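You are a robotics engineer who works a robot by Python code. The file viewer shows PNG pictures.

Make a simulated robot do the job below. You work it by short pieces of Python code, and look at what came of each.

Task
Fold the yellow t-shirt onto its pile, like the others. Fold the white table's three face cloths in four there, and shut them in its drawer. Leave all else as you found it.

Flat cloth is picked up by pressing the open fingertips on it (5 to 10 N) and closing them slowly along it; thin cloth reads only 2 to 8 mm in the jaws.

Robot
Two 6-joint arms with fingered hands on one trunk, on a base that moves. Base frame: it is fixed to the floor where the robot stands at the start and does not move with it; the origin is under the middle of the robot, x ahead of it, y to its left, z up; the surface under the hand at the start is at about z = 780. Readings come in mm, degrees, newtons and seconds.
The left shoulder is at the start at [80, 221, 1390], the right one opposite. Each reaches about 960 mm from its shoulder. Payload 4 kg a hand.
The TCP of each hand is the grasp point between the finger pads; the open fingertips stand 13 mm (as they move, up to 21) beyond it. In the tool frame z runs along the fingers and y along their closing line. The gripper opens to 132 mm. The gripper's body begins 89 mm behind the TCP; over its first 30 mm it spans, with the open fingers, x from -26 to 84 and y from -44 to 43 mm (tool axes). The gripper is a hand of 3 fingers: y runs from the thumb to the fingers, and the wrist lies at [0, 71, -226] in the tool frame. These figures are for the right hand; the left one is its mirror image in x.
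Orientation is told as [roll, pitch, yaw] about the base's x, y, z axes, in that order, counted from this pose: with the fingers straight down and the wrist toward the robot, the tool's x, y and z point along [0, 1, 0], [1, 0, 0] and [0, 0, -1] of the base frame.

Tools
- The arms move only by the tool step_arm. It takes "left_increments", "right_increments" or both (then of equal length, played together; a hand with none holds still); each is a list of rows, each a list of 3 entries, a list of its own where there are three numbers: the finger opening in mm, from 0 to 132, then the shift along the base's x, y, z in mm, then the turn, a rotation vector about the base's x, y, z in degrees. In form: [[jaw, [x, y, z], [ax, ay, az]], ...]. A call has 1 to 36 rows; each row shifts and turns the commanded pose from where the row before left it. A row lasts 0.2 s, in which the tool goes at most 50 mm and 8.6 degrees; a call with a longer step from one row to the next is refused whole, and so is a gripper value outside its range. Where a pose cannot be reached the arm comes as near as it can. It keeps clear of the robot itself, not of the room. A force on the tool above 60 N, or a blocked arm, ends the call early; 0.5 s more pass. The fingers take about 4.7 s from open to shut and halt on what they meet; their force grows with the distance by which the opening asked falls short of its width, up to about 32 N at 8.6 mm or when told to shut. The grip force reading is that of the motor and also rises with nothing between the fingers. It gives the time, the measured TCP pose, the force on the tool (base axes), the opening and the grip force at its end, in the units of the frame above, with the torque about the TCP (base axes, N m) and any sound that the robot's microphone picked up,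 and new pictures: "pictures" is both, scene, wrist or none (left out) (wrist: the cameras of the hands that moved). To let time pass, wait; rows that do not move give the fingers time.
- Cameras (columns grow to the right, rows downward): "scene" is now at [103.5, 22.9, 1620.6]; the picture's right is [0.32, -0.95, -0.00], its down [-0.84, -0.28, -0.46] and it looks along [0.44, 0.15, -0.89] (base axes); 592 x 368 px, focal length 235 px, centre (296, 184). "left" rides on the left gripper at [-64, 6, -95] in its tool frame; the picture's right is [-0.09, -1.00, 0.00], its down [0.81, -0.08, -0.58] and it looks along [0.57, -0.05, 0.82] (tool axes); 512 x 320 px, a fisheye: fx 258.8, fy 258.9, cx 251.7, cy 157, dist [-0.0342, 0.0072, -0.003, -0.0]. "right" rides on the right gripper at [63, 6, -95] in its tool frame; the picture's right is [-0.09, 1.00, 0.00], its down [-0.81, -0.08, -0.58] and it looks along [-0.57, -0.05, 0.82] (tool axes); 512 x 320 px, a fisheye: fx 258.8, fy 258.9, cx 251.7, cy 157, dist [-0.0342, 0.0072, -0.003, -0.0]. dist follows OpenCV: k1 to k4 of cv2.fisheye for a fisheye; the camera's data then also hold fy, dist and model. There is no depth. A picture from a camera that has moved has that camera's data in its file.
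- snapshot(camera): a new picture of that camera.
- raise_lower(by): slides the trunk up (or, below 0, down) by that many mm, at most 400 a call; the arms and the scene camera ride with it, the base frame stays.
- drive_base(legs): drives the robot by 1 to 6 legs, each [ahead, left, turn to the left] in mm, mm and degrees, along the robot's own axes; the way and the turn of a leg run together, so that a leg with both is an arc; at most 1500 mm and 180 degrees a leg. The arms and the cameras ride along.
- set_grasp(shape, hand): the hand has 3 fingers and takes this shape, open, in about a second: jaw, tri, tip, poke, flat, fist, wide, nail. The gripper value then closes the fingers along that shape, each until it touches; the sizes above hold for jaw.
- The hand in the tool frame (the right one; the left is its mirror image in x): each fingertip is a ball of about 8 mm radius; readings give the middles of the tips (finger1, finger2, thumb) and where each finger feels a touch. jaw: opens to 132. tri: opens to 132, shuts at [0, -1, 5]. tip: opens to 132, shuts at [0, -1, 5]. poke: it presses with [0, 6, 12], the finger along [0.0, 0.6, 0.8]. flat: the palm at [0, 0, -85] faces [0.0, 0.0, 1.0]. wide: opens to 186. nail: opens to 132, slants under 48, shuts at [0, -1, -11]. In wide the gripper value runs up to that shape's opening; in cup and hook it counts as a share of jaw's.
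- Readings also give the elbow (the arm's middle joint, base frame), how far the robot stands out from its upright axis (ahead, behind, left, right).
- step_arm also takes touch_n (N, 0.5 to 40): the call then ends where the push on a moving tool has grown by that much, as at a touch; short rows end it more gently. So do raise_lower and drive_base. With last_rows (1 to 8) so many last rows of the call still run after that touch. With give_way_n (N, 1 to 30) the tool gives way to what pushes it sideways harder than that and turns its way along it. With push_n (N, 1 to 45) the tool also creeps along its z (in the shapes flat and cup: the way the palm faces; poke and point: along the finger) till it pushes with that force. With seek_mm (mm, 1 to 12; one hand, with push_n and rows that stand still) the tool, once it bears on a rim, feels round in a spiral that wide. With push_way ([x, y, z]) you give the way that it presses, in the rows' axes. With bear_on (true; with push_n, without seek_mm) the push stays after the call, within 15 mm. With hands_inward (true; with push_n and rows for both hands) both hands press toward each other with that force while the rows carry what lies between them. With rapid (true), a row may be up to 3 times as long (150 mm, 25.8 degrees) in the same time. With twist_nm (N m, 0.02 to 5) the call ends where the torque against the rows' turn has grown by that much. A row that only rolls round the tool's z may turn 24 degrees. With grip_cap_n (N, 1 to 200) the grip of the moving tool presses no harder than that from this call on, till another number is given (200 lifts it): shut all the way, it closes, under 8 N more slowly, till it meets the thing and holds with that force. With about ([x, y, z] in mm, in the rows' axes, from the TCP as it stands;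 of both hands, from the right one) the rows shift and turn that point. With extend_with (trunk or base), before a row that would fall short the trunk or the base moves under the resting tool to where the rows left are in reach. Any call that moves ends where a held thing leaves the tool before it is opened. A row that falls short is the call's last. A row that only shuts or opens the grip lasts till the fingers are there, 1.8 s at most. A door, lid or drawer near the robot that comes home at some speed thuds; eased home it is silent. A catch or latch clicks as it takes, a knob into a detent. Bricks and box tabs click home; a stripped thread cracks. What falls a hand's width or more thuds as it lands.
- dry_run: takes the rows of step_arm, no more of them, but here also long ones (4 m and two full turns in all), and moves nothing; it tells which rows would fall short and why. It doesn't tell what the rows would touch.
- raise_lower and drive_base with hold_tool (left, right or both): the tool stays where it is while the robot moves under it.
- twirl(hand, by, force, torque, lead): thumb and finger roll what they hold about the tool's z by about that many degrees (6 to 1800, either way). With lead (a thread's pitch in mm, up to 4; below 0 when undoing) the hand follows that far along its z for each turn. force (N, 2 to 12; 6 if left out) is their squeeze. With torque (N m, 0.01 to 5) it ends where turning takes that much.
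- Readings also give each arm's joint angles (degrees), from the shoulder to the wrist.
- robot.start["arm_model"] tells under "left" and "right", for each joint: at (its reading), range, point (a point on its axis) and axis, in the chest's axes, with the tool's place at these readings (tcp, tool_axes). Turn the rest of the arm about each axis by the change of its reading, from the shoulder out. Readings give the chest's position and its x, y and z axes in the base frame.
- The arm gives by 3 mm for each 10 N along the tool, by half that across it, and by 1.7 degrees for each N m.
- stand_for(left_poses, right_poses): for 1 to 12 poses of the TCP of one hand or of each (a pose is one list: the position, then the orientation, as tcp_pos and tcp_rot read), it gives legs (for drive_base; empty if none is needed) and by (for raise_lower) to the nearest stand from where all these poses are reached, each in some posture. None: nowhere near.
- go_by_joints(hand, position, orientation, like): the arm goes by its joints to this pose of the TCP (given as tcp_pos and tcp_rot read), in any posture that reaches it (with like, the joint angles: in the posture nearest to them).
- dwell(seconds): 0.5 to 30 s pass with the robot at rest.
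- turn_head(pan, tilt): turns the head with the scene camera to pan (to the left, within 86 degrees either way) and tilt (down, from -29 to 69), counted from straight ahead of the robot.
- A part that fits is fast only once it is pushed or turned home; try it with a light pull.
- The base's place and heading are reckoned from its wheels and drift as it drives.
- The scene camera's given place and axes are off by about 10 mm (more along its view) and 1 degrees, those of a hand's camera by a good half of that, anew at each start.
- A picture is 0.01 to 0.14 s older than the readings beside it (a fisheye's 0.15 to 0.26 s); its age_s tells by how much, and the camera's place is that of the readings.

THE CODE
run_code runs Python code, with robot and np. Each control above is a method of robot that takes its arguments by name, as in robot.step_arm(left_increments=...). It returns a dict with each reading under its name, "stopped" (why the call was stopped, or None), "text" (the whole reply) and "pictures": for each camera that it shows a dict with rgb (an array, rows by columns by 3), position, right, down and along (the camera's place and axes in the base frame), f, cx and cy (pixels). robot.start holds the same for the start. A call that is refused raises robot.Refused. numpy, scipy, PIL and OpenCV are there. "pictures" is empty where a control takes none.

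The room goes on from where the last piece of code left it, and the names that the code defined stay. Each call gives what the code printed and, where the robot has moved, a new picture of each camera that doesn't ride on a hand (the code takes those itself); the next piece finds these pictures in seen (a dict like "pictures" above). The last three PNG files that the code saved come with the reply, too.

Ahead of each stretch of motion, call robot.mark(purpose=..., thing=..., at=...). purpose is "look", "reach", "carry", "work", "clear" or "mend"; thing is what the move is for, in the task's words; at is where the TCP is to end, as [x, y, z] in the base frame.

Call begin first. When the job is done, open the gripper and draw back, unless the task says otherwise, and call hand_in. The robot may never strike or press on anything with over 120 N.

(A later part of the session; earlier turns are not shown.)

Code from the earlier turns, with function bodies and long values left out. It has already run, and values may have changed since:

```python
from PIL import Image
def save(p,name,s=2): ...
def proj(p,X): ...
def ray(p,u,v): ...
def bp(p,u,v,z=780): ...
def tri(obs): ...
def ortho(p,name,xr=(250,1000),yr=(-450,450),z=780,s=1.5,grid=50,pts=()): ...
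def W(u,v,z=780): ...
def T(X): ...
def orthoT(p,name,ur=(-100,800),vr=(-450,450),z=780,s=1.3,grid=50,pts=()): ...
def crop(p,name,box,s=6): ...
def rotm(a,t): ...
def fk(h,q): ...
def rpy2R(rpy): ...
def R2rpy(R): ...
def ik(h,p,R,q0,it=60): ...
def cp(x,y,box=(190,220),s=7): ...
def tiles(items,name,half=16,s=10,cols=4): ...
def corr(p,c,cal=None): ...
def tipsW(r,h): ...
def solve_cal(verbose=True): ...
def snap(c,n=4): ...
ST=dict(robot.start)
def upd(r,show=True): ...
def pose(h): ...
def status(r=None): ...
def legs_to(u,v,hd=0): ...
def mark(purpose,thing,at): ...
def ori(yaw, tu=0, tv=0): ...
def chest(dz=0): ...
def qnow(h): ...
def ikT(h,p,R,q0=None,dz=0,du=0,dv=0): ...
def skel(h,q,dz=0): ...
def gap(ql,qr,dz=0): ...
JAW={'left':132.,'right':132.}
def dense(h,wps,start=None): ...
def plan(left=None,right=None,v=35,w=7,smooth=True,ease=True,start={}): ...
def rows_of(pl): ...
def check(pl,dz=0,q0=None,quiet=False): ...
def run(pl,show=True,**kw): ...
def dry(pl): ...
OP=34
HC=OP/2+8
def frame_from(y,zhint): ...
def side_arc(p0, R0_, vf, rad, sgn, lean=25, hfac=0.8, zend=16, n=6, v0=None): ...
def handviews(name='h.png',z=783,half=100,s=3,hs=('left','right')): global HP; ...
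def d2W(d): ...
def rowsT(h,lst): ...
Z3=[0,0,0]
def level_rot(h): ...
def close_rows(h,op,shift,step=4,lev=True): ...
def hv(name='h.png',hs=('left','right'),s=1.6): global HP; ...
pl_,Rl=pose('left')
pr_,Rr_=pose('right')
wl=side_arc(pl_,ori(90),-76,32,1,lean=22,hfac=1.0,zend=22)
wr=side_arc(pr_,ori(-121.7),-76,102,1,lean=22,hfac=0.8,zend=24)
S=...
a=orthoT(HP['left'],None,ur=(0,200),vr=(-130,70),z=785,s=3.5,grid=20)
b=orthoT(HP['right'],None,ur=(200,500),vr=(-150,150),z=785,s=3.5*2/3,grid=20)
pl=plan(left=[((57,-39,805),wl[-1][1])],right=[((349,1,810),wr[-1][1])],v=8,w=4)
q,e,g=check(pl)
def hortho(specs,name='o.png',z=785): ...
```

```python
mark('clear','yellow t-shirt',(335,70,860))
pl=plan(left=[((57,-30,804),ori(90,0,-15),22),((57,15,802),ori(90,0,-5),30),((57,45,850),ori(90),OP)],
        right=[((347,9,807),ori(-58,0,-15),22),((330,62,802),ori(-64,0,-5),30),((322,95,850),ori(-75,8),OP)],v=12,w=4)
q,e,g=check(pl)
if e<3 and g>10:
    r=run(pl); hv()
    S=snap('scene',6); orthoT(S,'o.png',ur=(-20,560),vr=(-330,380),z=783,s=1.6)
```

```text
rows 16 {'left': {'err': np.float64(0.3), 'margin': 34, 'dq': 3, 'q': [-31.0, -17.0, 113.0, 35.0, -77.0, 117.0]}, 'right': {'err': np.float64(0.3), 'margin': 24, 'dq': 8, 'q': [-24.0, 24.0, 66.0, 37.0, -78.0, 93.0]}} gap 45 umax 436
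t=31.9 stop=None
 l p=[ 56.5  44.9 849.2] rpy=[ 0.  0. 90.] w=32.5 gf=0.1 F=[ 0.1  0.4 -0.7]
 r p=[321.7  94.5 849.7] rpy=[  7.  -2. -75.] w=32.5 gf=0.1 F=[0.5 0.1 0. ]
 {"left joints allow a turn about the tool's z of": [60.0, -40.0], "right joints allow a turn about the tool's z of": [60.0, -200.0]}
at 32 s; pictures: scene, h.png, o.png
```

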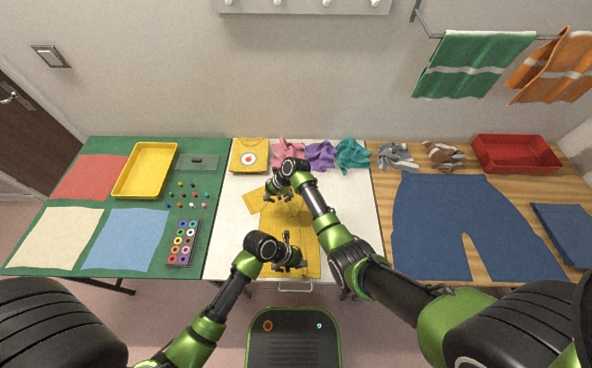

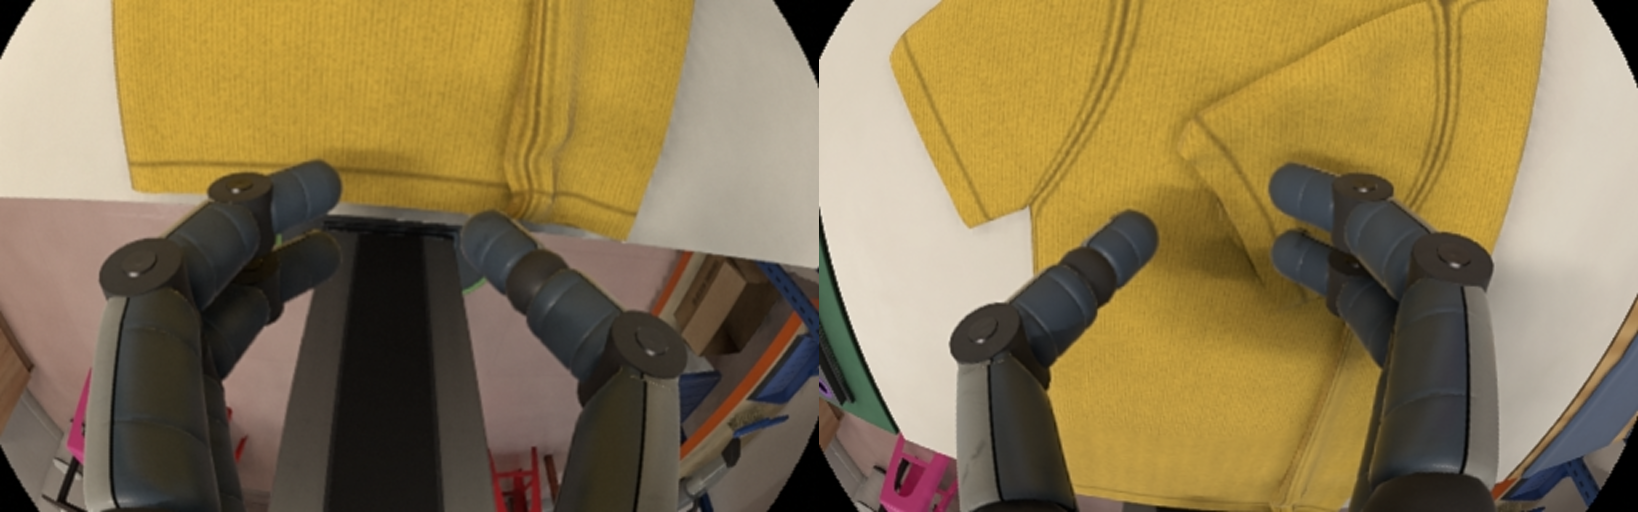

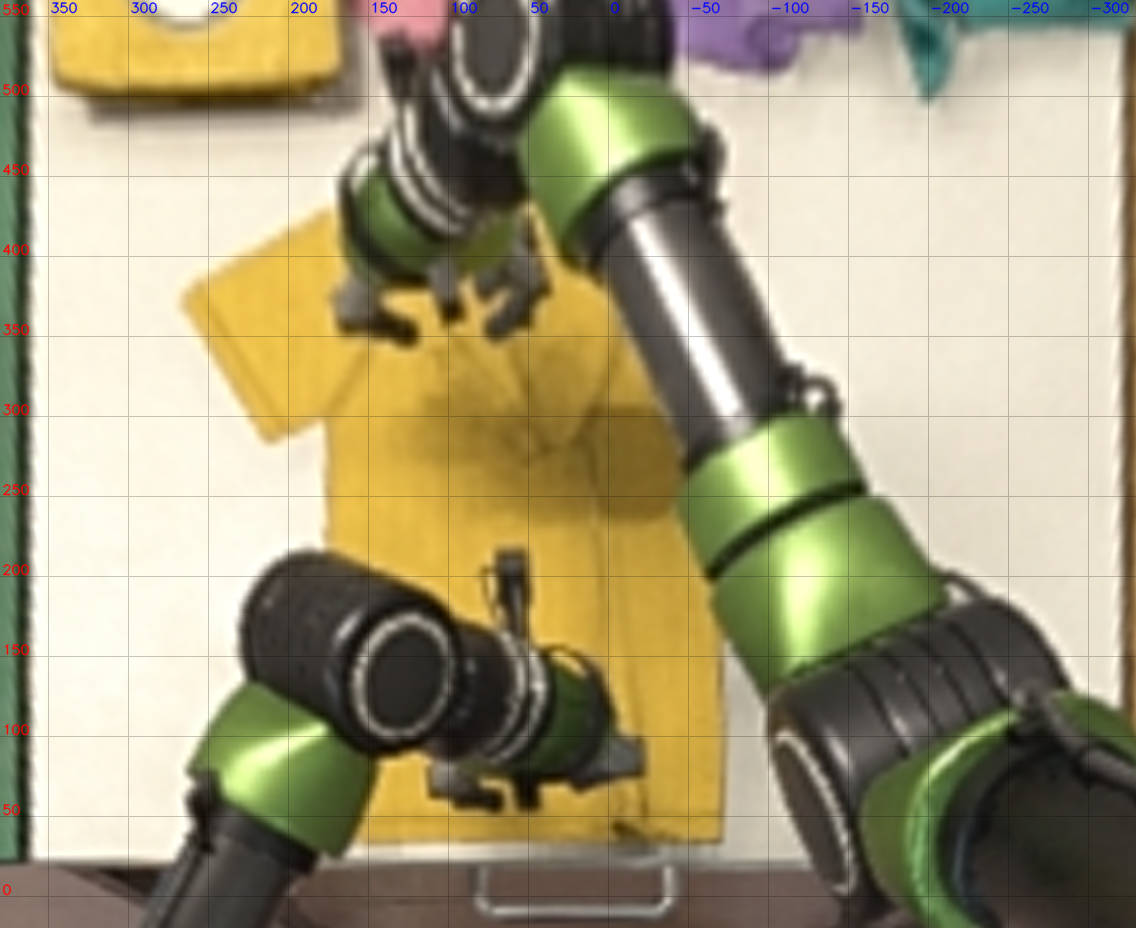

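```python
hortho([('left',(-20,240),(-110,210)),('right',(170,470),(-110,290))])
Lcol=HP['left']
nL=np.array([0.526,-0.851]); cuffL=np.array([329.,239.]); pL=cuffL+nL*(HC+4)
pH2=np.array([56.,174-4-HC])
pl=plan(left=[((100,170,865),ori(92),OP),((250,235,860),ori(108),OP),((*pL,822),ori(121.7),OP)],
        right=[((270,-20,865),ori(-82,8),OP),((100,-20,860),ori(-88,3),OP),((*pH2,822),ori(-90),OP)])
q,e,g=check(pl); print(pL,pH2)
```

```text
rows 16 {'left': {'err': np.float64(0.1), 'margin': 20, 'dq': 8, 'q': [2.0, 17.0, 71.0, 37.0, -70.0, 111.0]}, 'right': {'err': np.float64(0.2), 'margin': 28, 'dq': 7, 'q': [-49.0, -5.0, 98.0, 28.0, -63.0, 134.0]}} gap 45 umax 419
[344.254 214.321] [ 56. 145.]
at 32 s; pictures: o.png
```

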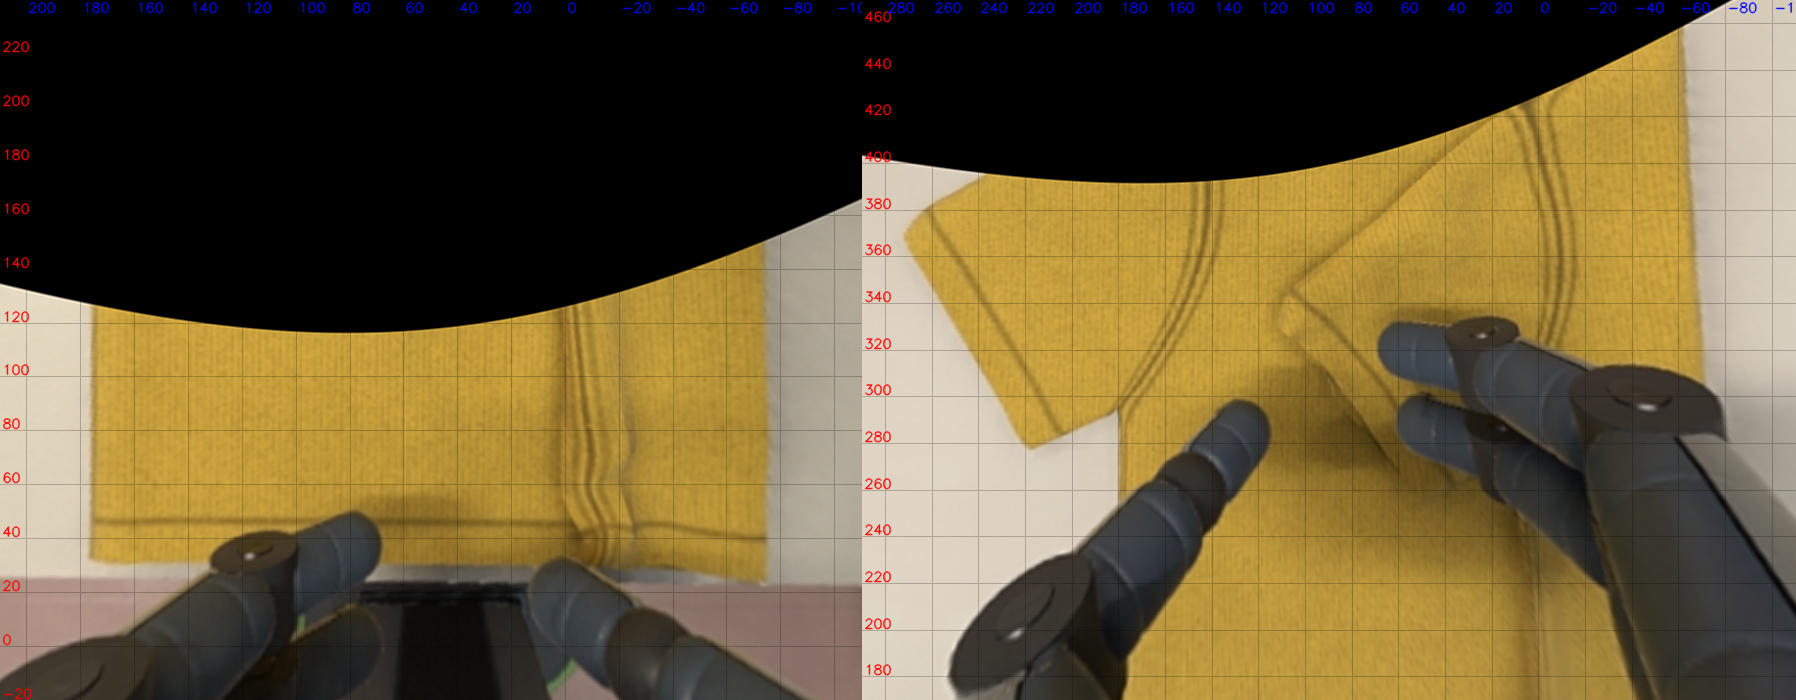

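```python
cuffL=np.array([326.,242.]); pL=cuffL+nL*(HC+5); pH2=np.array([57.,176-5-HC])
pl=plan(left=[((95,185,862),ori(92),OP),((250,245,858),ori(108),OP),((*pL,818),ori(121.7),OP)],
        right=[((270,35,862),ori(-82,8),OP),((115,40,855),ori(-88,3),OP),((*pH2,818),ori(-90),OP)])
q,e,g=check(pl)
mark('reach','yellow t-shirt',(*pL,796))
if e<3 and g>15:
    r=run(pl); handviews(s=3.5)
```

```text
rows 15 {'left': {'err': np.float64(0.2), 'margin': 18, 'dq': 8, 'q': [2.0, 17.0, 71.0, 37.0, -70.0, 111.0]}, 'right': {'err': np.float64(0.0), 'margin': 33, 'dq': 6, 'q': [-49.0, -4.0, 97.0, 28.0, -63.0, 133.0]}} gap 45 umax 416
t=35.4 stop=None
 l p=[342.  216.4 818.4] rpy=[ -0.  -0. 122.] w=32.9 gf=0.1 F=[-0.3  0.8 -0.5]
 r p=[ 56.3 146.4 817.7] rpy=[  0.  -1. -90.] w=32.9 gf=0.1 F=[-0.2  0.2 -0.1]
 {"left joints allow a turn about the tool's z of": [300.0, -50.0], "right joints allow a turn about the tool's z of": [20.0, -90.0]}
at 35 s; pictures: scene, h.png
```

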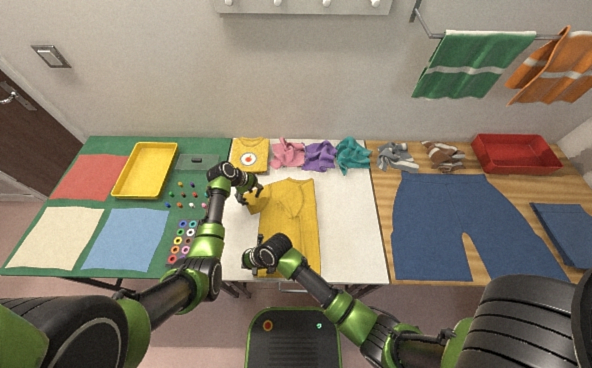

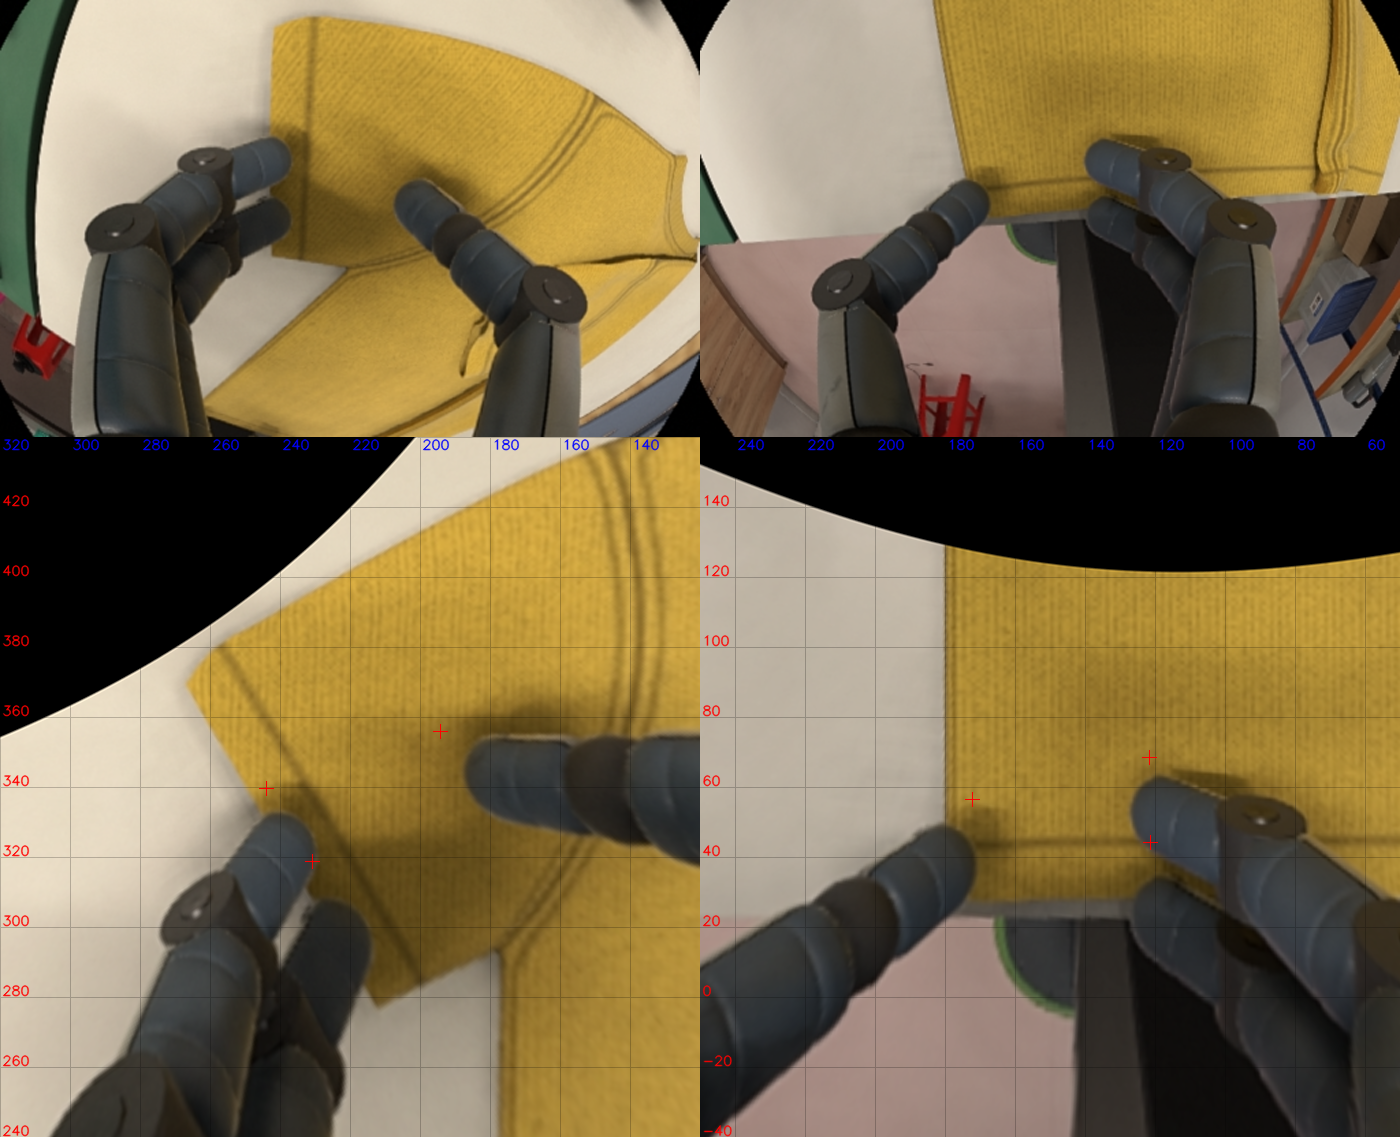

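```python
def pinch(shifts,op,push=7,still=3,step=4):
    kw={}
    for h,s in shifts.items():
        kw[h+'_increments']=rowsT(h,[(op,Z3,Z3)]*still)+close_rows(h,op,s,step,lev=False)
    r=upd(robot.step_arm(push_n=push,**kw))
    for h in shifts: JAW[h]=0.; print(h,ST[h+'_fingertips'])
    return r
pl=plan(left=[((342,216,797.5),ori(121.7,0.8,1.2),OP)],right=[((55,149,797.5),ori(-90,0,-1),OP)],v=9,ease=False)
run(pl,show=False)
mark('work','yellow t-shirt',(*pL,796))
pinch({'left':nL*14,'right':[0,-12]},OP)
hv(); S=snap('scene',6); o=orthoT(S,'o.png',ur=(-20,560),vr=(-330,380),z=783,s=1.6)
```

```text
t=39.5 stop=None
 l p=[350.4 205.2 792.9] rpy=[ -1.  -0. 122.] w=11.9 gf=32.4 F=[-1.2  2.1  6.6]
 r p=[ 56.3 138.2 792.8] rpy=[  0.  -0. -90.] w=10.8 gf=31.8 F=[-0.1  2.1  7.1]
 {'left_mean force': [-0.57, 2.48, 7.2], 'right_mean force': [0.49, 2.01, 7.57], "left joints allow a turn about the tool's z of": [90.0, -40.0], "right joints allow a turn about the tool's z of": [20.0, -100.0]}
left [[-11.8, 7.9, 2.2], [12.1, 6.2, 2.3], [-0.4, -4.2, -1.3]]
right [[12.0, 6.7, 2.6], [-12.2, 6.8, 2.4], [0.2, -4.2, -1.5]]
at 40 s; pictures: scene, h.png, o.png
```

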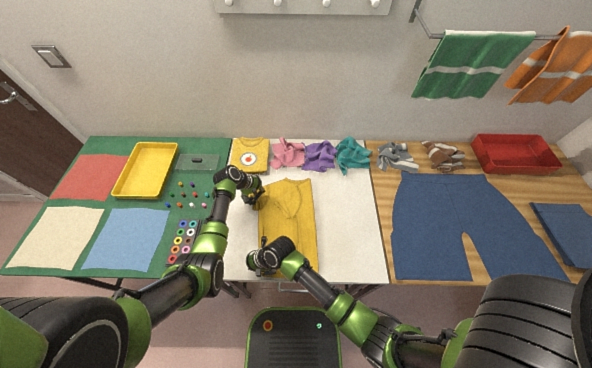

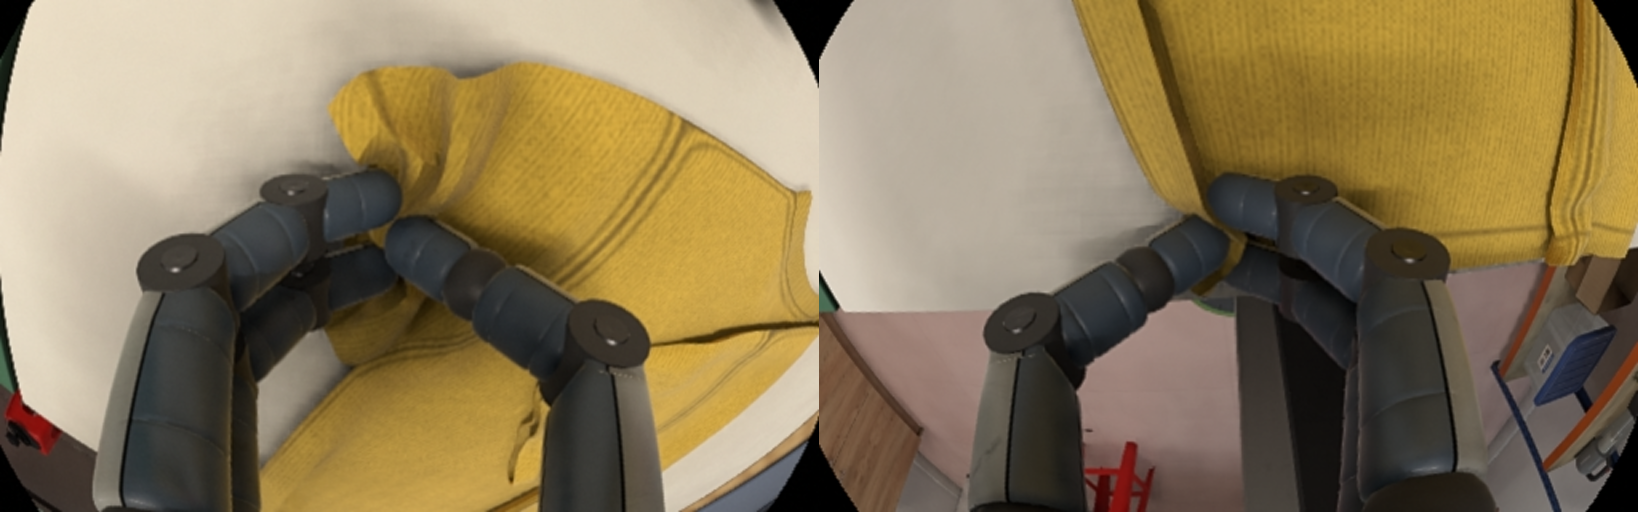

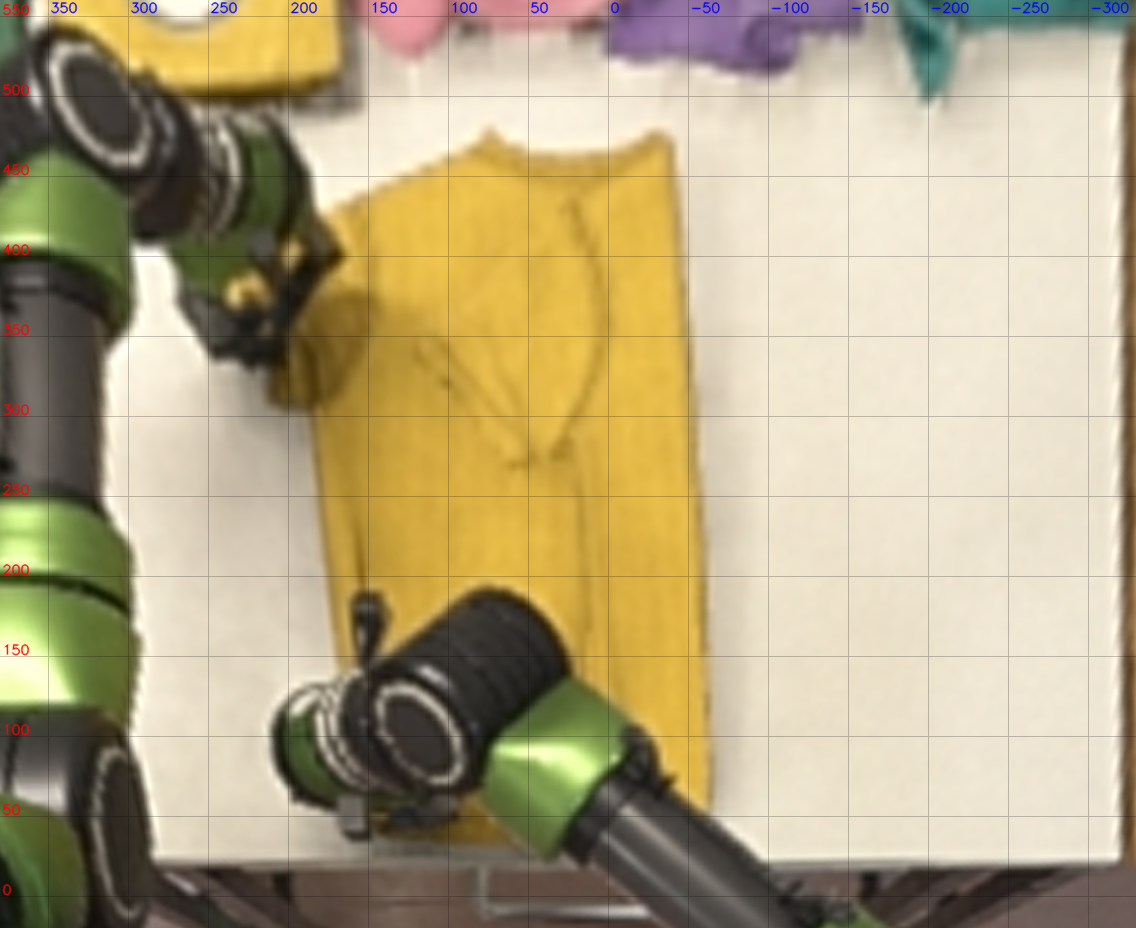

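```python
pl_,_=pose('left'); pr_,_=pose('right')
wl=side_arc(pl_,ori(121.7),122,68,-1,lean=22,hfac=0.8,zend=24); wr=side_arc(pr_,ori(-90),119,22,-1,lean=22,hfac=1.1,zend=20)
wl=[(w[0]+[6*(k+1)/6,0,0],w[1],None) for k,w in enumerate(wl)]
for a,b in zip(wl,wr): print(a[0].round(),b[0].round())
pl=plan(left=wl,right=wr,v=14,w=5)
q,e,g=check(pl)
mark('work','yellow t-shirt',wl[-1][0])
if e<3 and g>10:
    r=run(pl); hv()
    hortho([('left',(200,500),(-70,230)),('right',(0,200),(0,200))])
```

```text
[350. 191. 830.] [ 56. 136. 808.]
[350. 160. 854.] [ 56. 129. 818.]
[351. 121. 863.] [ 56. 118. 824.]
[352.  85. 855.] [ 56. 107. 823.]
[354.  60. 835.] [ 56.  99. 816.]
[355.  52. 810.] [ 56.  95. 806.]
rows 21 {'left': {'err': np.float64(0.1), 'margin': 33, 'dq': 8, 'q': [-23.0, 34.0, 43.0, 18.0, -81.0, 77.0]}, 'right': {'err': np.float64(0.2), 'margin': 41, 'dq': 3, 'q': [-30.0, -16.0, 98.0, 62.0, -59.0, 98.0]}} gap 32 umax 421
t=44.7 stop=None
 l p=[354.3  51.2 807.5] rpy=[  0. -22.  58.] w=9.8 gf=32.0 F=[0.1 0.4 0.5]
 r p=[ 55.7  92.7 802.7] rpy=[ -0.  22. -90.] w=9.8 gf=32.5 F=[0.9 0.6 0.3]
 {"left joints allow a turn about the tool's z of": [30.0, -80.0], "right joints allow a turn about the tool's z of": [40.0, -300.0]}
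at 45 s; pictures: scene, h.png, o.png
```

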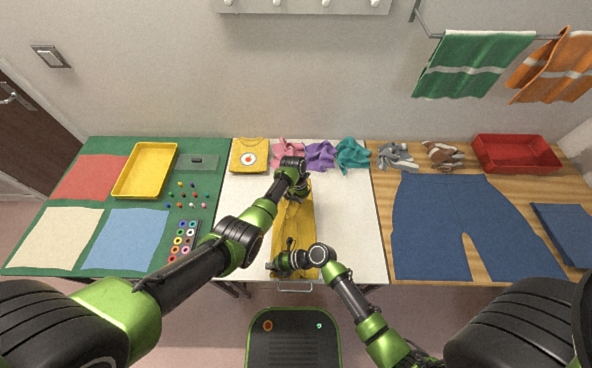

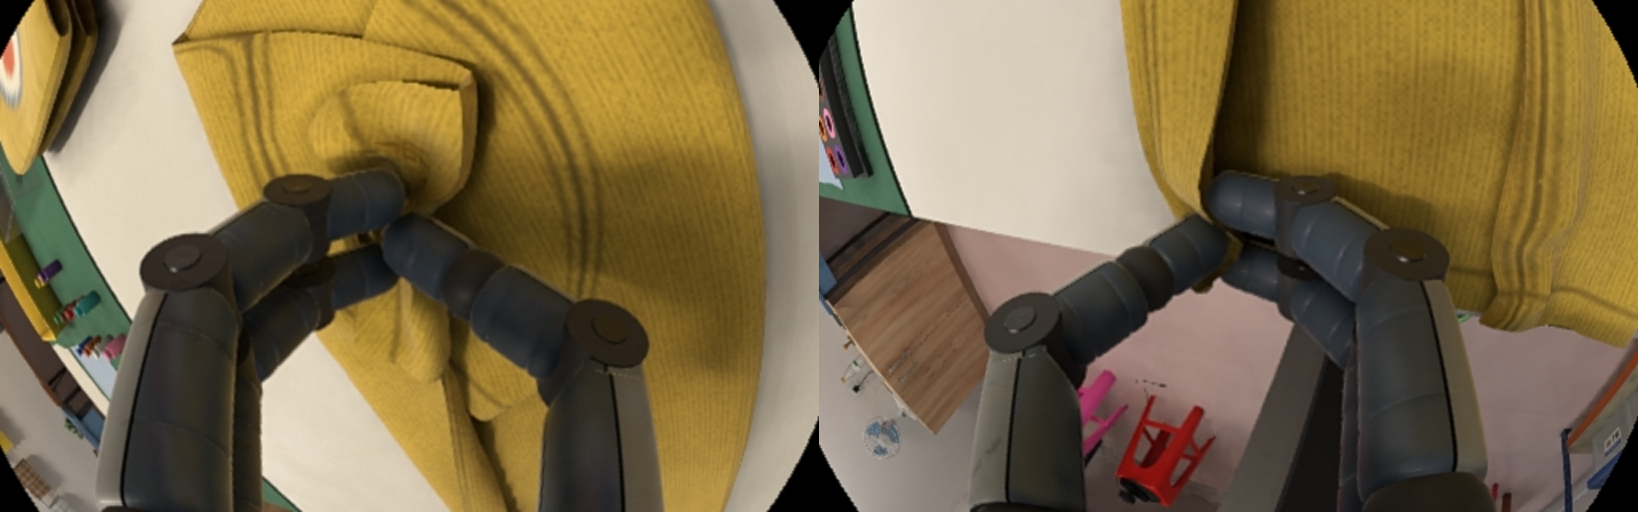

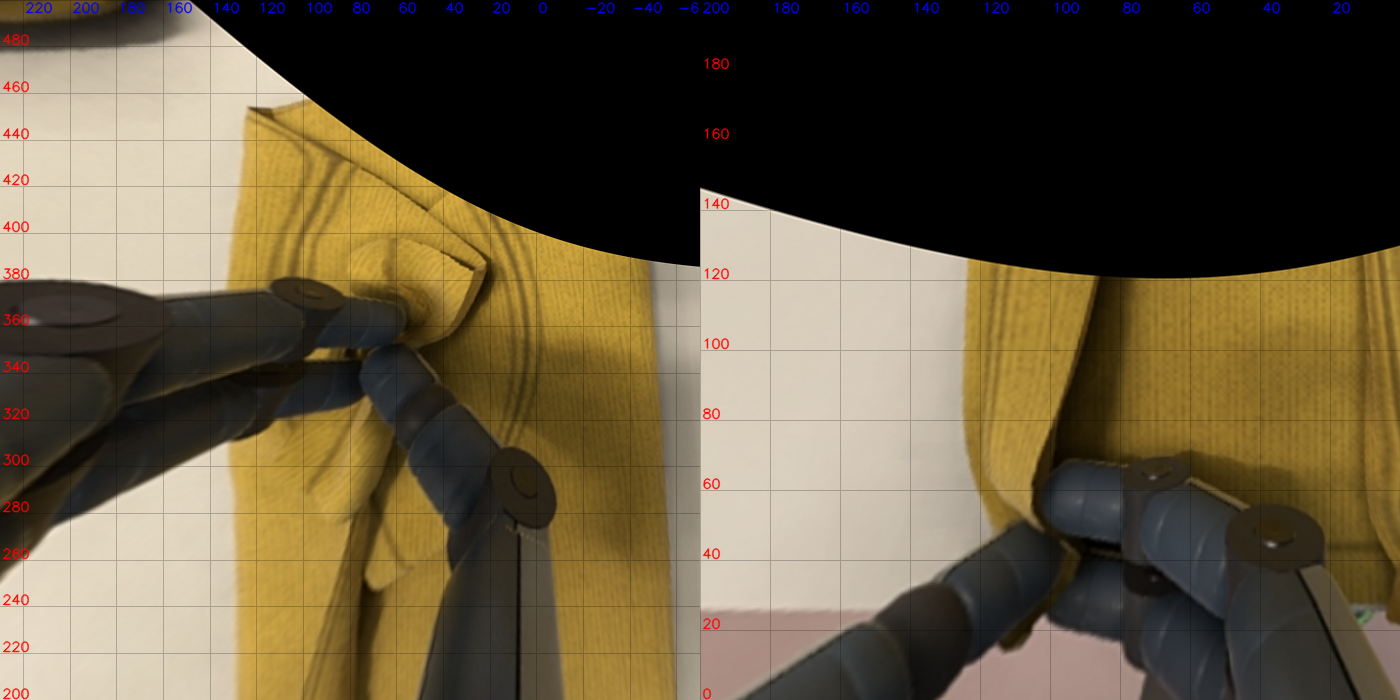

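```python
mark('clear','yellow t-shirt',(335,-30,860))
pl=plan(left=[((353,46,808),None,0),((350,38,808),ori(58,0,15),22),((330,-15,806),ori(62,0,5),30),((330,-35,865),ori(62,15),40)],
        right=[((56,87,802),None,0),((56,78,802),ori(-90,0,15),22),((56,35,802),ori(-90,0,5),30),((70,5,865),ori(-80,15),40)],v=12,w=4)
q,e,g=check(pl)
if e<3 and g>10:
    r=run(pl); hv()
    S=snap('scene',6); orthoT(S,'o.png',ur=(-20,560),vr=(-330,380),z=783,s=1.6)
```

```text
rows 17 {'left': {'err': np.float64(3.3), 'margin': 7, 'dq': 17, 'q': [-26.0, 24.0, 68.0, 34.0, -83.0, 80.0]}, 'right': {'err': np.float64(0.3), 'margin': 28, 'dq': 3, 'q': [-33.0, -23.0, 119.0, 30.0, -71.0, 105.0]}} gap 54 umax 434
at 45 s; pictures: none, as the robot has not moved
```

```python
pl=plan(left=[((353,46,808),None,0),((349,38,808),ori(60,3,15),22),((328,-12,807),ori(66,10,3),30),((328,-25,865),ori(66,18),40)],
        right=[((56,87,802),None,0),((56,78,802),ori(-90,0,15),22),((56,35,802),ori(-90,0,5),30),((70,5,865),ori(-80,15),40)],v=12,w=4)
q,e,g=check(pl)
if e<3 and g>10:
    r=run(pl); hv()
    S=snap('scene',6); orthoT(S,'o.png',ur=(-20,560),vr=(-330,380),z=783,s=1.6)
```

```text
rows 17 {'left': {'err': np.float64(0.3), 'margin': 28, 'dq': 6, 'q': [-25.0, 20.0, 73.0, 33.0, -80.0, 82.0]}, 'right': {'err': np.float64(0.3), 'margin': 28, 'dq': 3, 'q': [-33.0, -23.0, 119.0, 30.0, -71.0, 105.0]}} gap 55 umax 425
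t=48.8 stop=None
 l p=[328.4 -24.9 863.9] rpy=[-16.  -7.  68.] w=36.8 gf=0.1 F=[ 0.7  0.4 -1.1]
 r p=[ 69.9   4.9 865.4] rpy=[ 15.  -3. -80.] w=37.8 gf=0.0 F=[-0.3  0.4 -0.5]
 {"left joints allow a turn about the tool's z of": [270.0, -70.0], "right joints allow a turn about the tool's z of": [40.0, -60.0]}
at 49 s; pictures: scene, h.png, o.png
```

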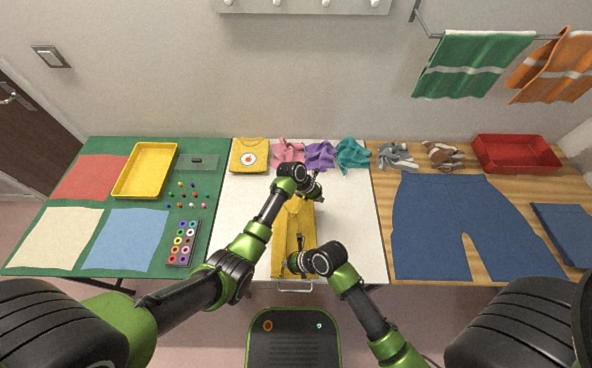

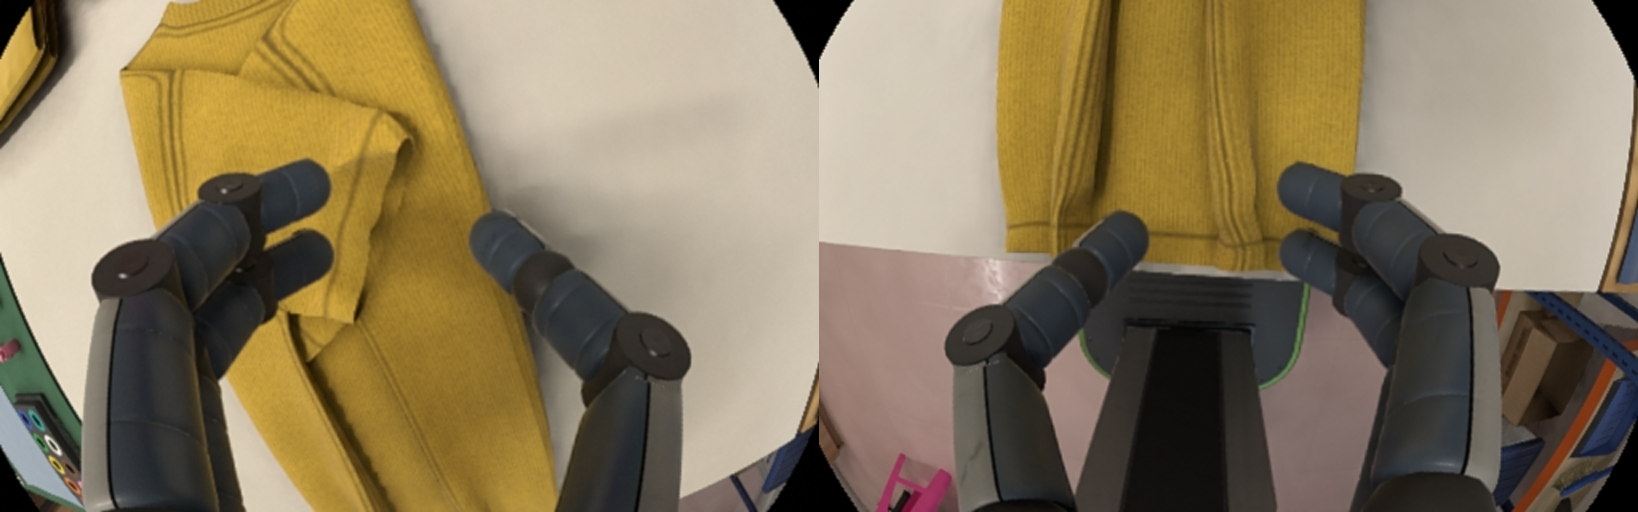

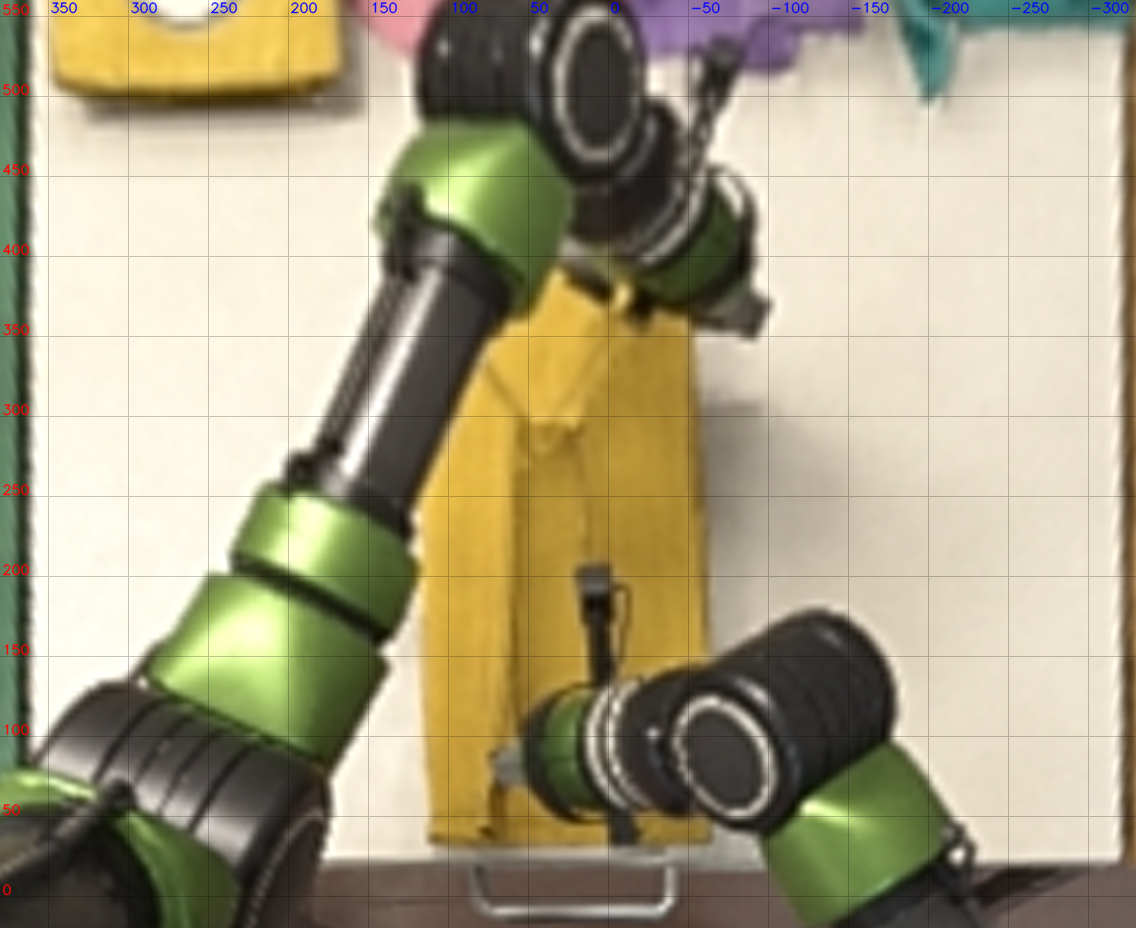

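```python
hortho([('left',(220,500),(-110,170)),('right',(0,200),(-80,140))],z=787)
def best_ik(h,p,R,dz=0,du=0,dv=0):
    out=[]
    for j6 in (-150,-60,60,150):
        for j4,j5 in ((0,-70),(120,60),(-120,60)):
            q,e,m=ikT(h,p,R,[0,10,80,j4,j5,j6],dz,du,dv)
            if e<1 and not any(np.abs(q-o[0]).max()<5 for o in out): out.append((q,m))
    return [(q.round().astype(int).tolist(),round(m)) for q,m in out]
for dz in (0,-80):
  for h,v,sg in (('right',-18,1),('left',100,-1)):
    for yaw in (-150,-165,180,165):
        print(dz,h,sg*yaw,'far',best_ik(h,(430,v,797),ori(sg*yaw),dz),'near',best_ik(h,(75,v,812),ori(sg*yaw,20),dz))
```

```text
0 right -150 far [([-14, 34, 40, -163, 36, -26], 1), ([-14, 34, 40, 17, -36, 154], 18)] near [([-51, -29, 109, -46, -35, -134], 37), ([-51, -29, 110, 134, 35, 46], 30)]
0 right -165 far [] near [([-55, -28, 108, -57, -47, -112], 38), ([-55, -28, 108, 123, 47, 67], 38)]
0 right 180 far [([-17, 34, 39, -20, -37, -150], 22), ([-17, 34, 39, 160, 37, 30], 4)] near [([-59, -26, 107, -60, -59, -98], 40), ([-59, -26, 107, 120, 59, 82], 40)]
0 right 165 far [([-19, 37, 34, -33, -42, -126], 32), ([-19, 37, 35, 147, 42, 54], 17)] near [([-61, -23, 105, -60, -71, -86], 42), ([-61, -23, 105, 120, 71, 94], 42)]
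0 left 150 far [([-13, 34, 39, -160, 37, -31], 4), ([-13, 34, 39, 20, -37, 149], 23)] near [([-44, -32, 111, -40, -29, -144], 28), ([-44, -32, 111, 141, 29, 36], 23)]
0 left 165 far [] near [([-50, -30, 110, -55, -40, -117], 36), ([-50, -30, 110, 125, 40, 63], 36)]
0 left -180 far [([-16, 34, 40, -17, -36, -154], 18), ([-16, 34, 40, 163, 36, 26], 1)] near [([-54, -28, 108, -60, -53, -100], 38), ([-54, -28, 108, 120, 53, 80], 38)]
0 left -165 far [([-18, 36, 35, -31, -41, -129], 33), ([-18, 36, 35, 149, 41, 51], 15)] near [([-57, -26, 107, -60, -66, -88], 40), ([-57, -26, 107, 120, 66, 92], 40)]
-80 right -150 far [([-14, 29, 62, 12, -52, 160], 12)] near [([-51, -32, 124, -36, -44, -147], 23), ([-51, -32, 124, 144, 44, 33], 20)]
-80 right -165 far [] near [([-55, -30, 123, -49, -55, -125], 24), ([-55, -30, 123, 131, 55, 55], 24)]
-80 right 180 far [([-17, 29, 61, -15, -53, -157], 15)] near [([-59, -28, 121, -55, -66, -110], 26), ([-59, -28, 121, 125, 66, 70], 26)]
-80 right 165 far [([-19, 31, 59, -26, -58, -137], 35), ([-19, 31, 59, 154, 58, 43], 10)] near [([-61, -25, 120, -57, -78, -97], 27), ([-61, -25, 120, 123, 78, 83], 27)]
-80 left 150 far [([-13, 29, 61, 15, -53, 157], 15)] near [([-44, -34, 125, -29, -39, -157], 15), ([-44, -34, 125, 151, 39, 23], 13)]
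-80 left 165 far [] near [([-50, -33, 124, -45, -48, -131], 23), ([-50, -33, 124, 135, 48, 49], 23)]
-80 left -180 far [([-16, 29, 61, -12, -52, -160], 12)] near [([-54, -31, 123, -53, -60, -113], 24), ([-54, -31, 123, 127, 60, 67], 24)]
-80 left -165 far [([-18, 31, 59, -24, -57, -141], 31), ([-18, 31, 59, 156, 57, 39], 8)] near [([-57, -28, 122, -56, -72, -100], 25), ([-57, -28, 122, 124, 72, 80], 25)]
at 49 s; pictures: o.png
```

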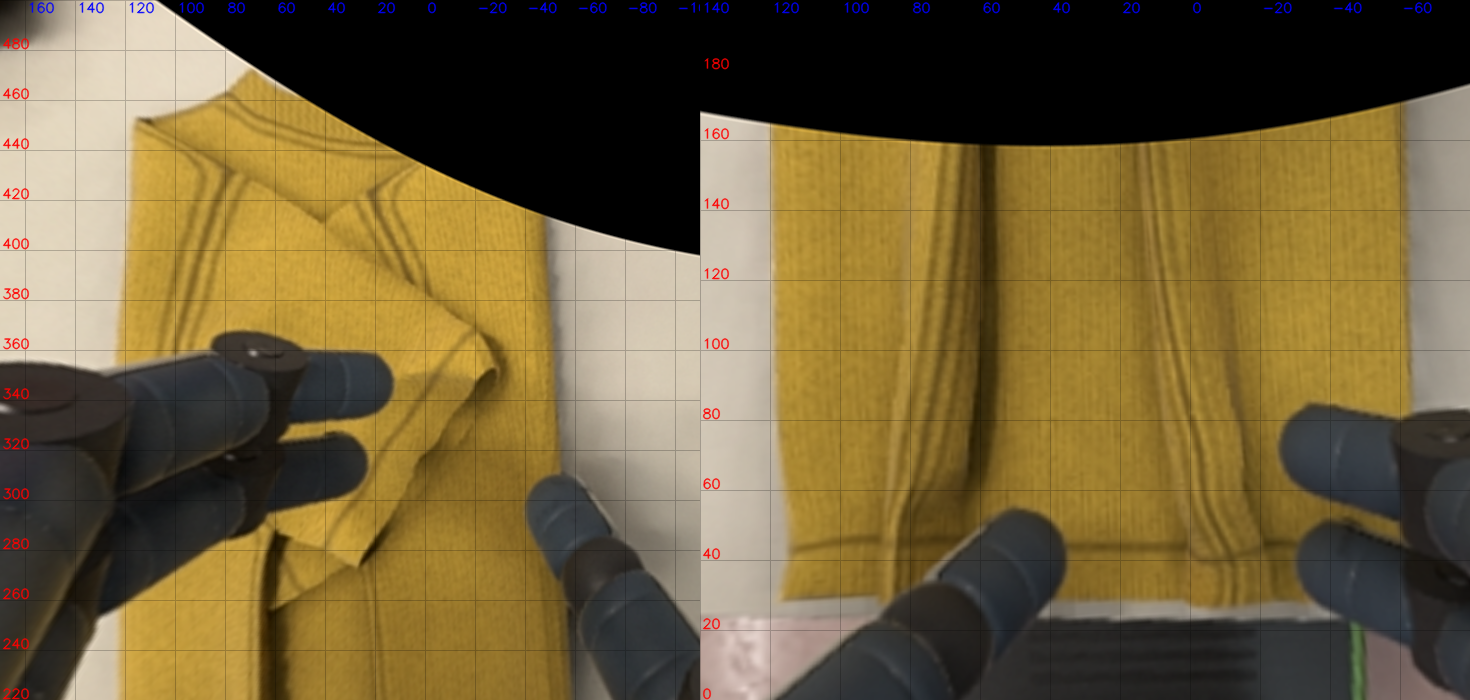

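```python
OP=36
pSL=np.array([428.,98.]); pSR=np.array([430.,-20.])
wl=[((335,60,890),ori(40,32),OP),((345,140,895),ori(0,40)),((365,185,890),ori(-45,32)),((385,190,875),ori(-90,15)),((410,150,850),ori(-135,4)),((*pSL,826),ori(-178))]
wr=[((130,-60,890),ori(-42,35),OP),((210,-115,895),ori(0,42)),((290,-135,890),ori(45,35)),((355,-120,875),ori(90,15)),((405,-75,850),ori(135,4)),((*pSR,826),ori(178))]
pl=plan(left=wl,right=wr,v=40,w=8)
q,e,g=check(pl)
def half_arc(p0,yaw,uend,hmax,lean=25,zend=812,n=6,dv=0):
    w=[]
    for k in range(1,n+1):
        ph=np.pi*k/n; s=(1-np.cos(ph))/2
        w.append(((p0[0]+(uend-p0[0])*s,p0[1]+dv*s,p0[2]+(zend-p0[2])*s+hmax*np.sin(ph)),ori(yaw,lean*np.sign(p0[0]-uend)*s),None))
    return w
a=np.r_[pSL-[12,0],797]; b=np.r_[pSR-[12,0],797]
pf=plan(left=half_arc(a,-178,85,90),right=half_arc(b,178,85,90),v=20,start={'left':(a,ori(-178)),'right':(b,ori(178))})
check(pf,q0=q)
R_=rows_of(pl); print(len(R_['left_increments']))
print(robot.dry_run(**{h:x[:36] for h,x in R_.items()})['text'])
```

```text
rows 36 {'left': {'err': np.float64(0.1), 'margin': 10, 'dq': 9, 'q': [-17.0, 31.0, 50.0, -17.0, -43.0, -154.0]}, 'right': {'err': np.float64(0.1), 'margin': 9, 'dq': 9, 'q': [-17.0, 31.0, 49.0, -19.0, -44.0, -150.0]}} gap 9 umax 467
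rows 23 {'left': {'err': np.float64(0.1), 'margin': 17, 'dq': 7, 'q': [-57.0, -28.0, 106.0, -68.0, -55.0, -92.0]}, 'right': {'err': np.float64(0.1), 'margin': 21, 'dq': 7, 'q': [-60.0, -26.0, 104.0, -67.0, -61.0, -90.0]}} gap 9 umax 453
36
every row is in reach
left fingertips at the last pose, as now bent (base frame): [[770.0, 105.0, 821.0], [764.0, 82.0, 821.0], [821.0, 77.0, 823.0]]
right fingertips at the last pose, as now bent (base frame): [[728.0, -29.0, 821.0], [736.0, -6.0, 820.0], [785.0, -37.0, 821.0]]
at 49 s; pictures: scene
```

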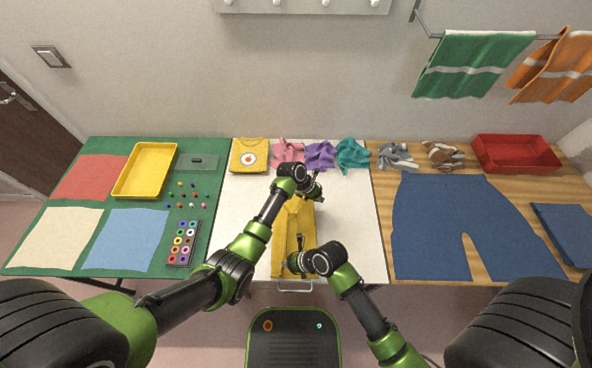

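```python
wl[4]=((410,168,850),ori(-135,4,-3)); wl[5]=((*pSL,824),ori(-179,0,-3.5))
wr[4]=((405,-92,850),ori(135,4,3)); wr[5]=((*pSR,824),ori(179,0,3.5))
pl=plan(left=wl,right=wr,v=40,w=8)
q,e,g=check(pl)
mark('reach','yellow t-shirt',(*pSR,800))
if e<3 and g>20:
    r=run(pl); handviews(s=3.5,z=785); print(ST['left_joint angles'],ST['right_joint angles'])
```

```text
rows 36 {'left': {'err': np.float64(0.3), 'margin': 10, 'dq': 9, 'q': [-15.0, 30.0, 51.0, -11.0, -42.0, -158.0]}, 'right': {'err': np.float64(0.3), 'margin': 9, 'dq': 9, 'q': [-16.0, 30.0, 50.0, -13.0, -42.0, -154.0]}} gap 34 umax 467
t=56.8 stop=None
 l p=[429.   98.5 824.1] rpy=[   3.    0. -179.] w=34.6 gf=0.0 F=[-0.4 -0.3  0.1]
 r p=[430.1 -19.8 823.5] rpy=[ -3.  -0. 179.] w=35.3 gf=0.0 F=[ 0.4  0.1 -0.1]
 {"left joints allow a turn about the tool's z of": [0.0, -60.0], "right joints allow a turn about the tool's z of": [60.0, -10.0]}
[-15.6, 28.9, 0.0, 53.4, -10.6, -42.8, -158.4] [-16.1, 29.2, 0.0, 52.8, -13.3, -43.6, -154.3]
at 57 s; pictures: scene, h.png
```

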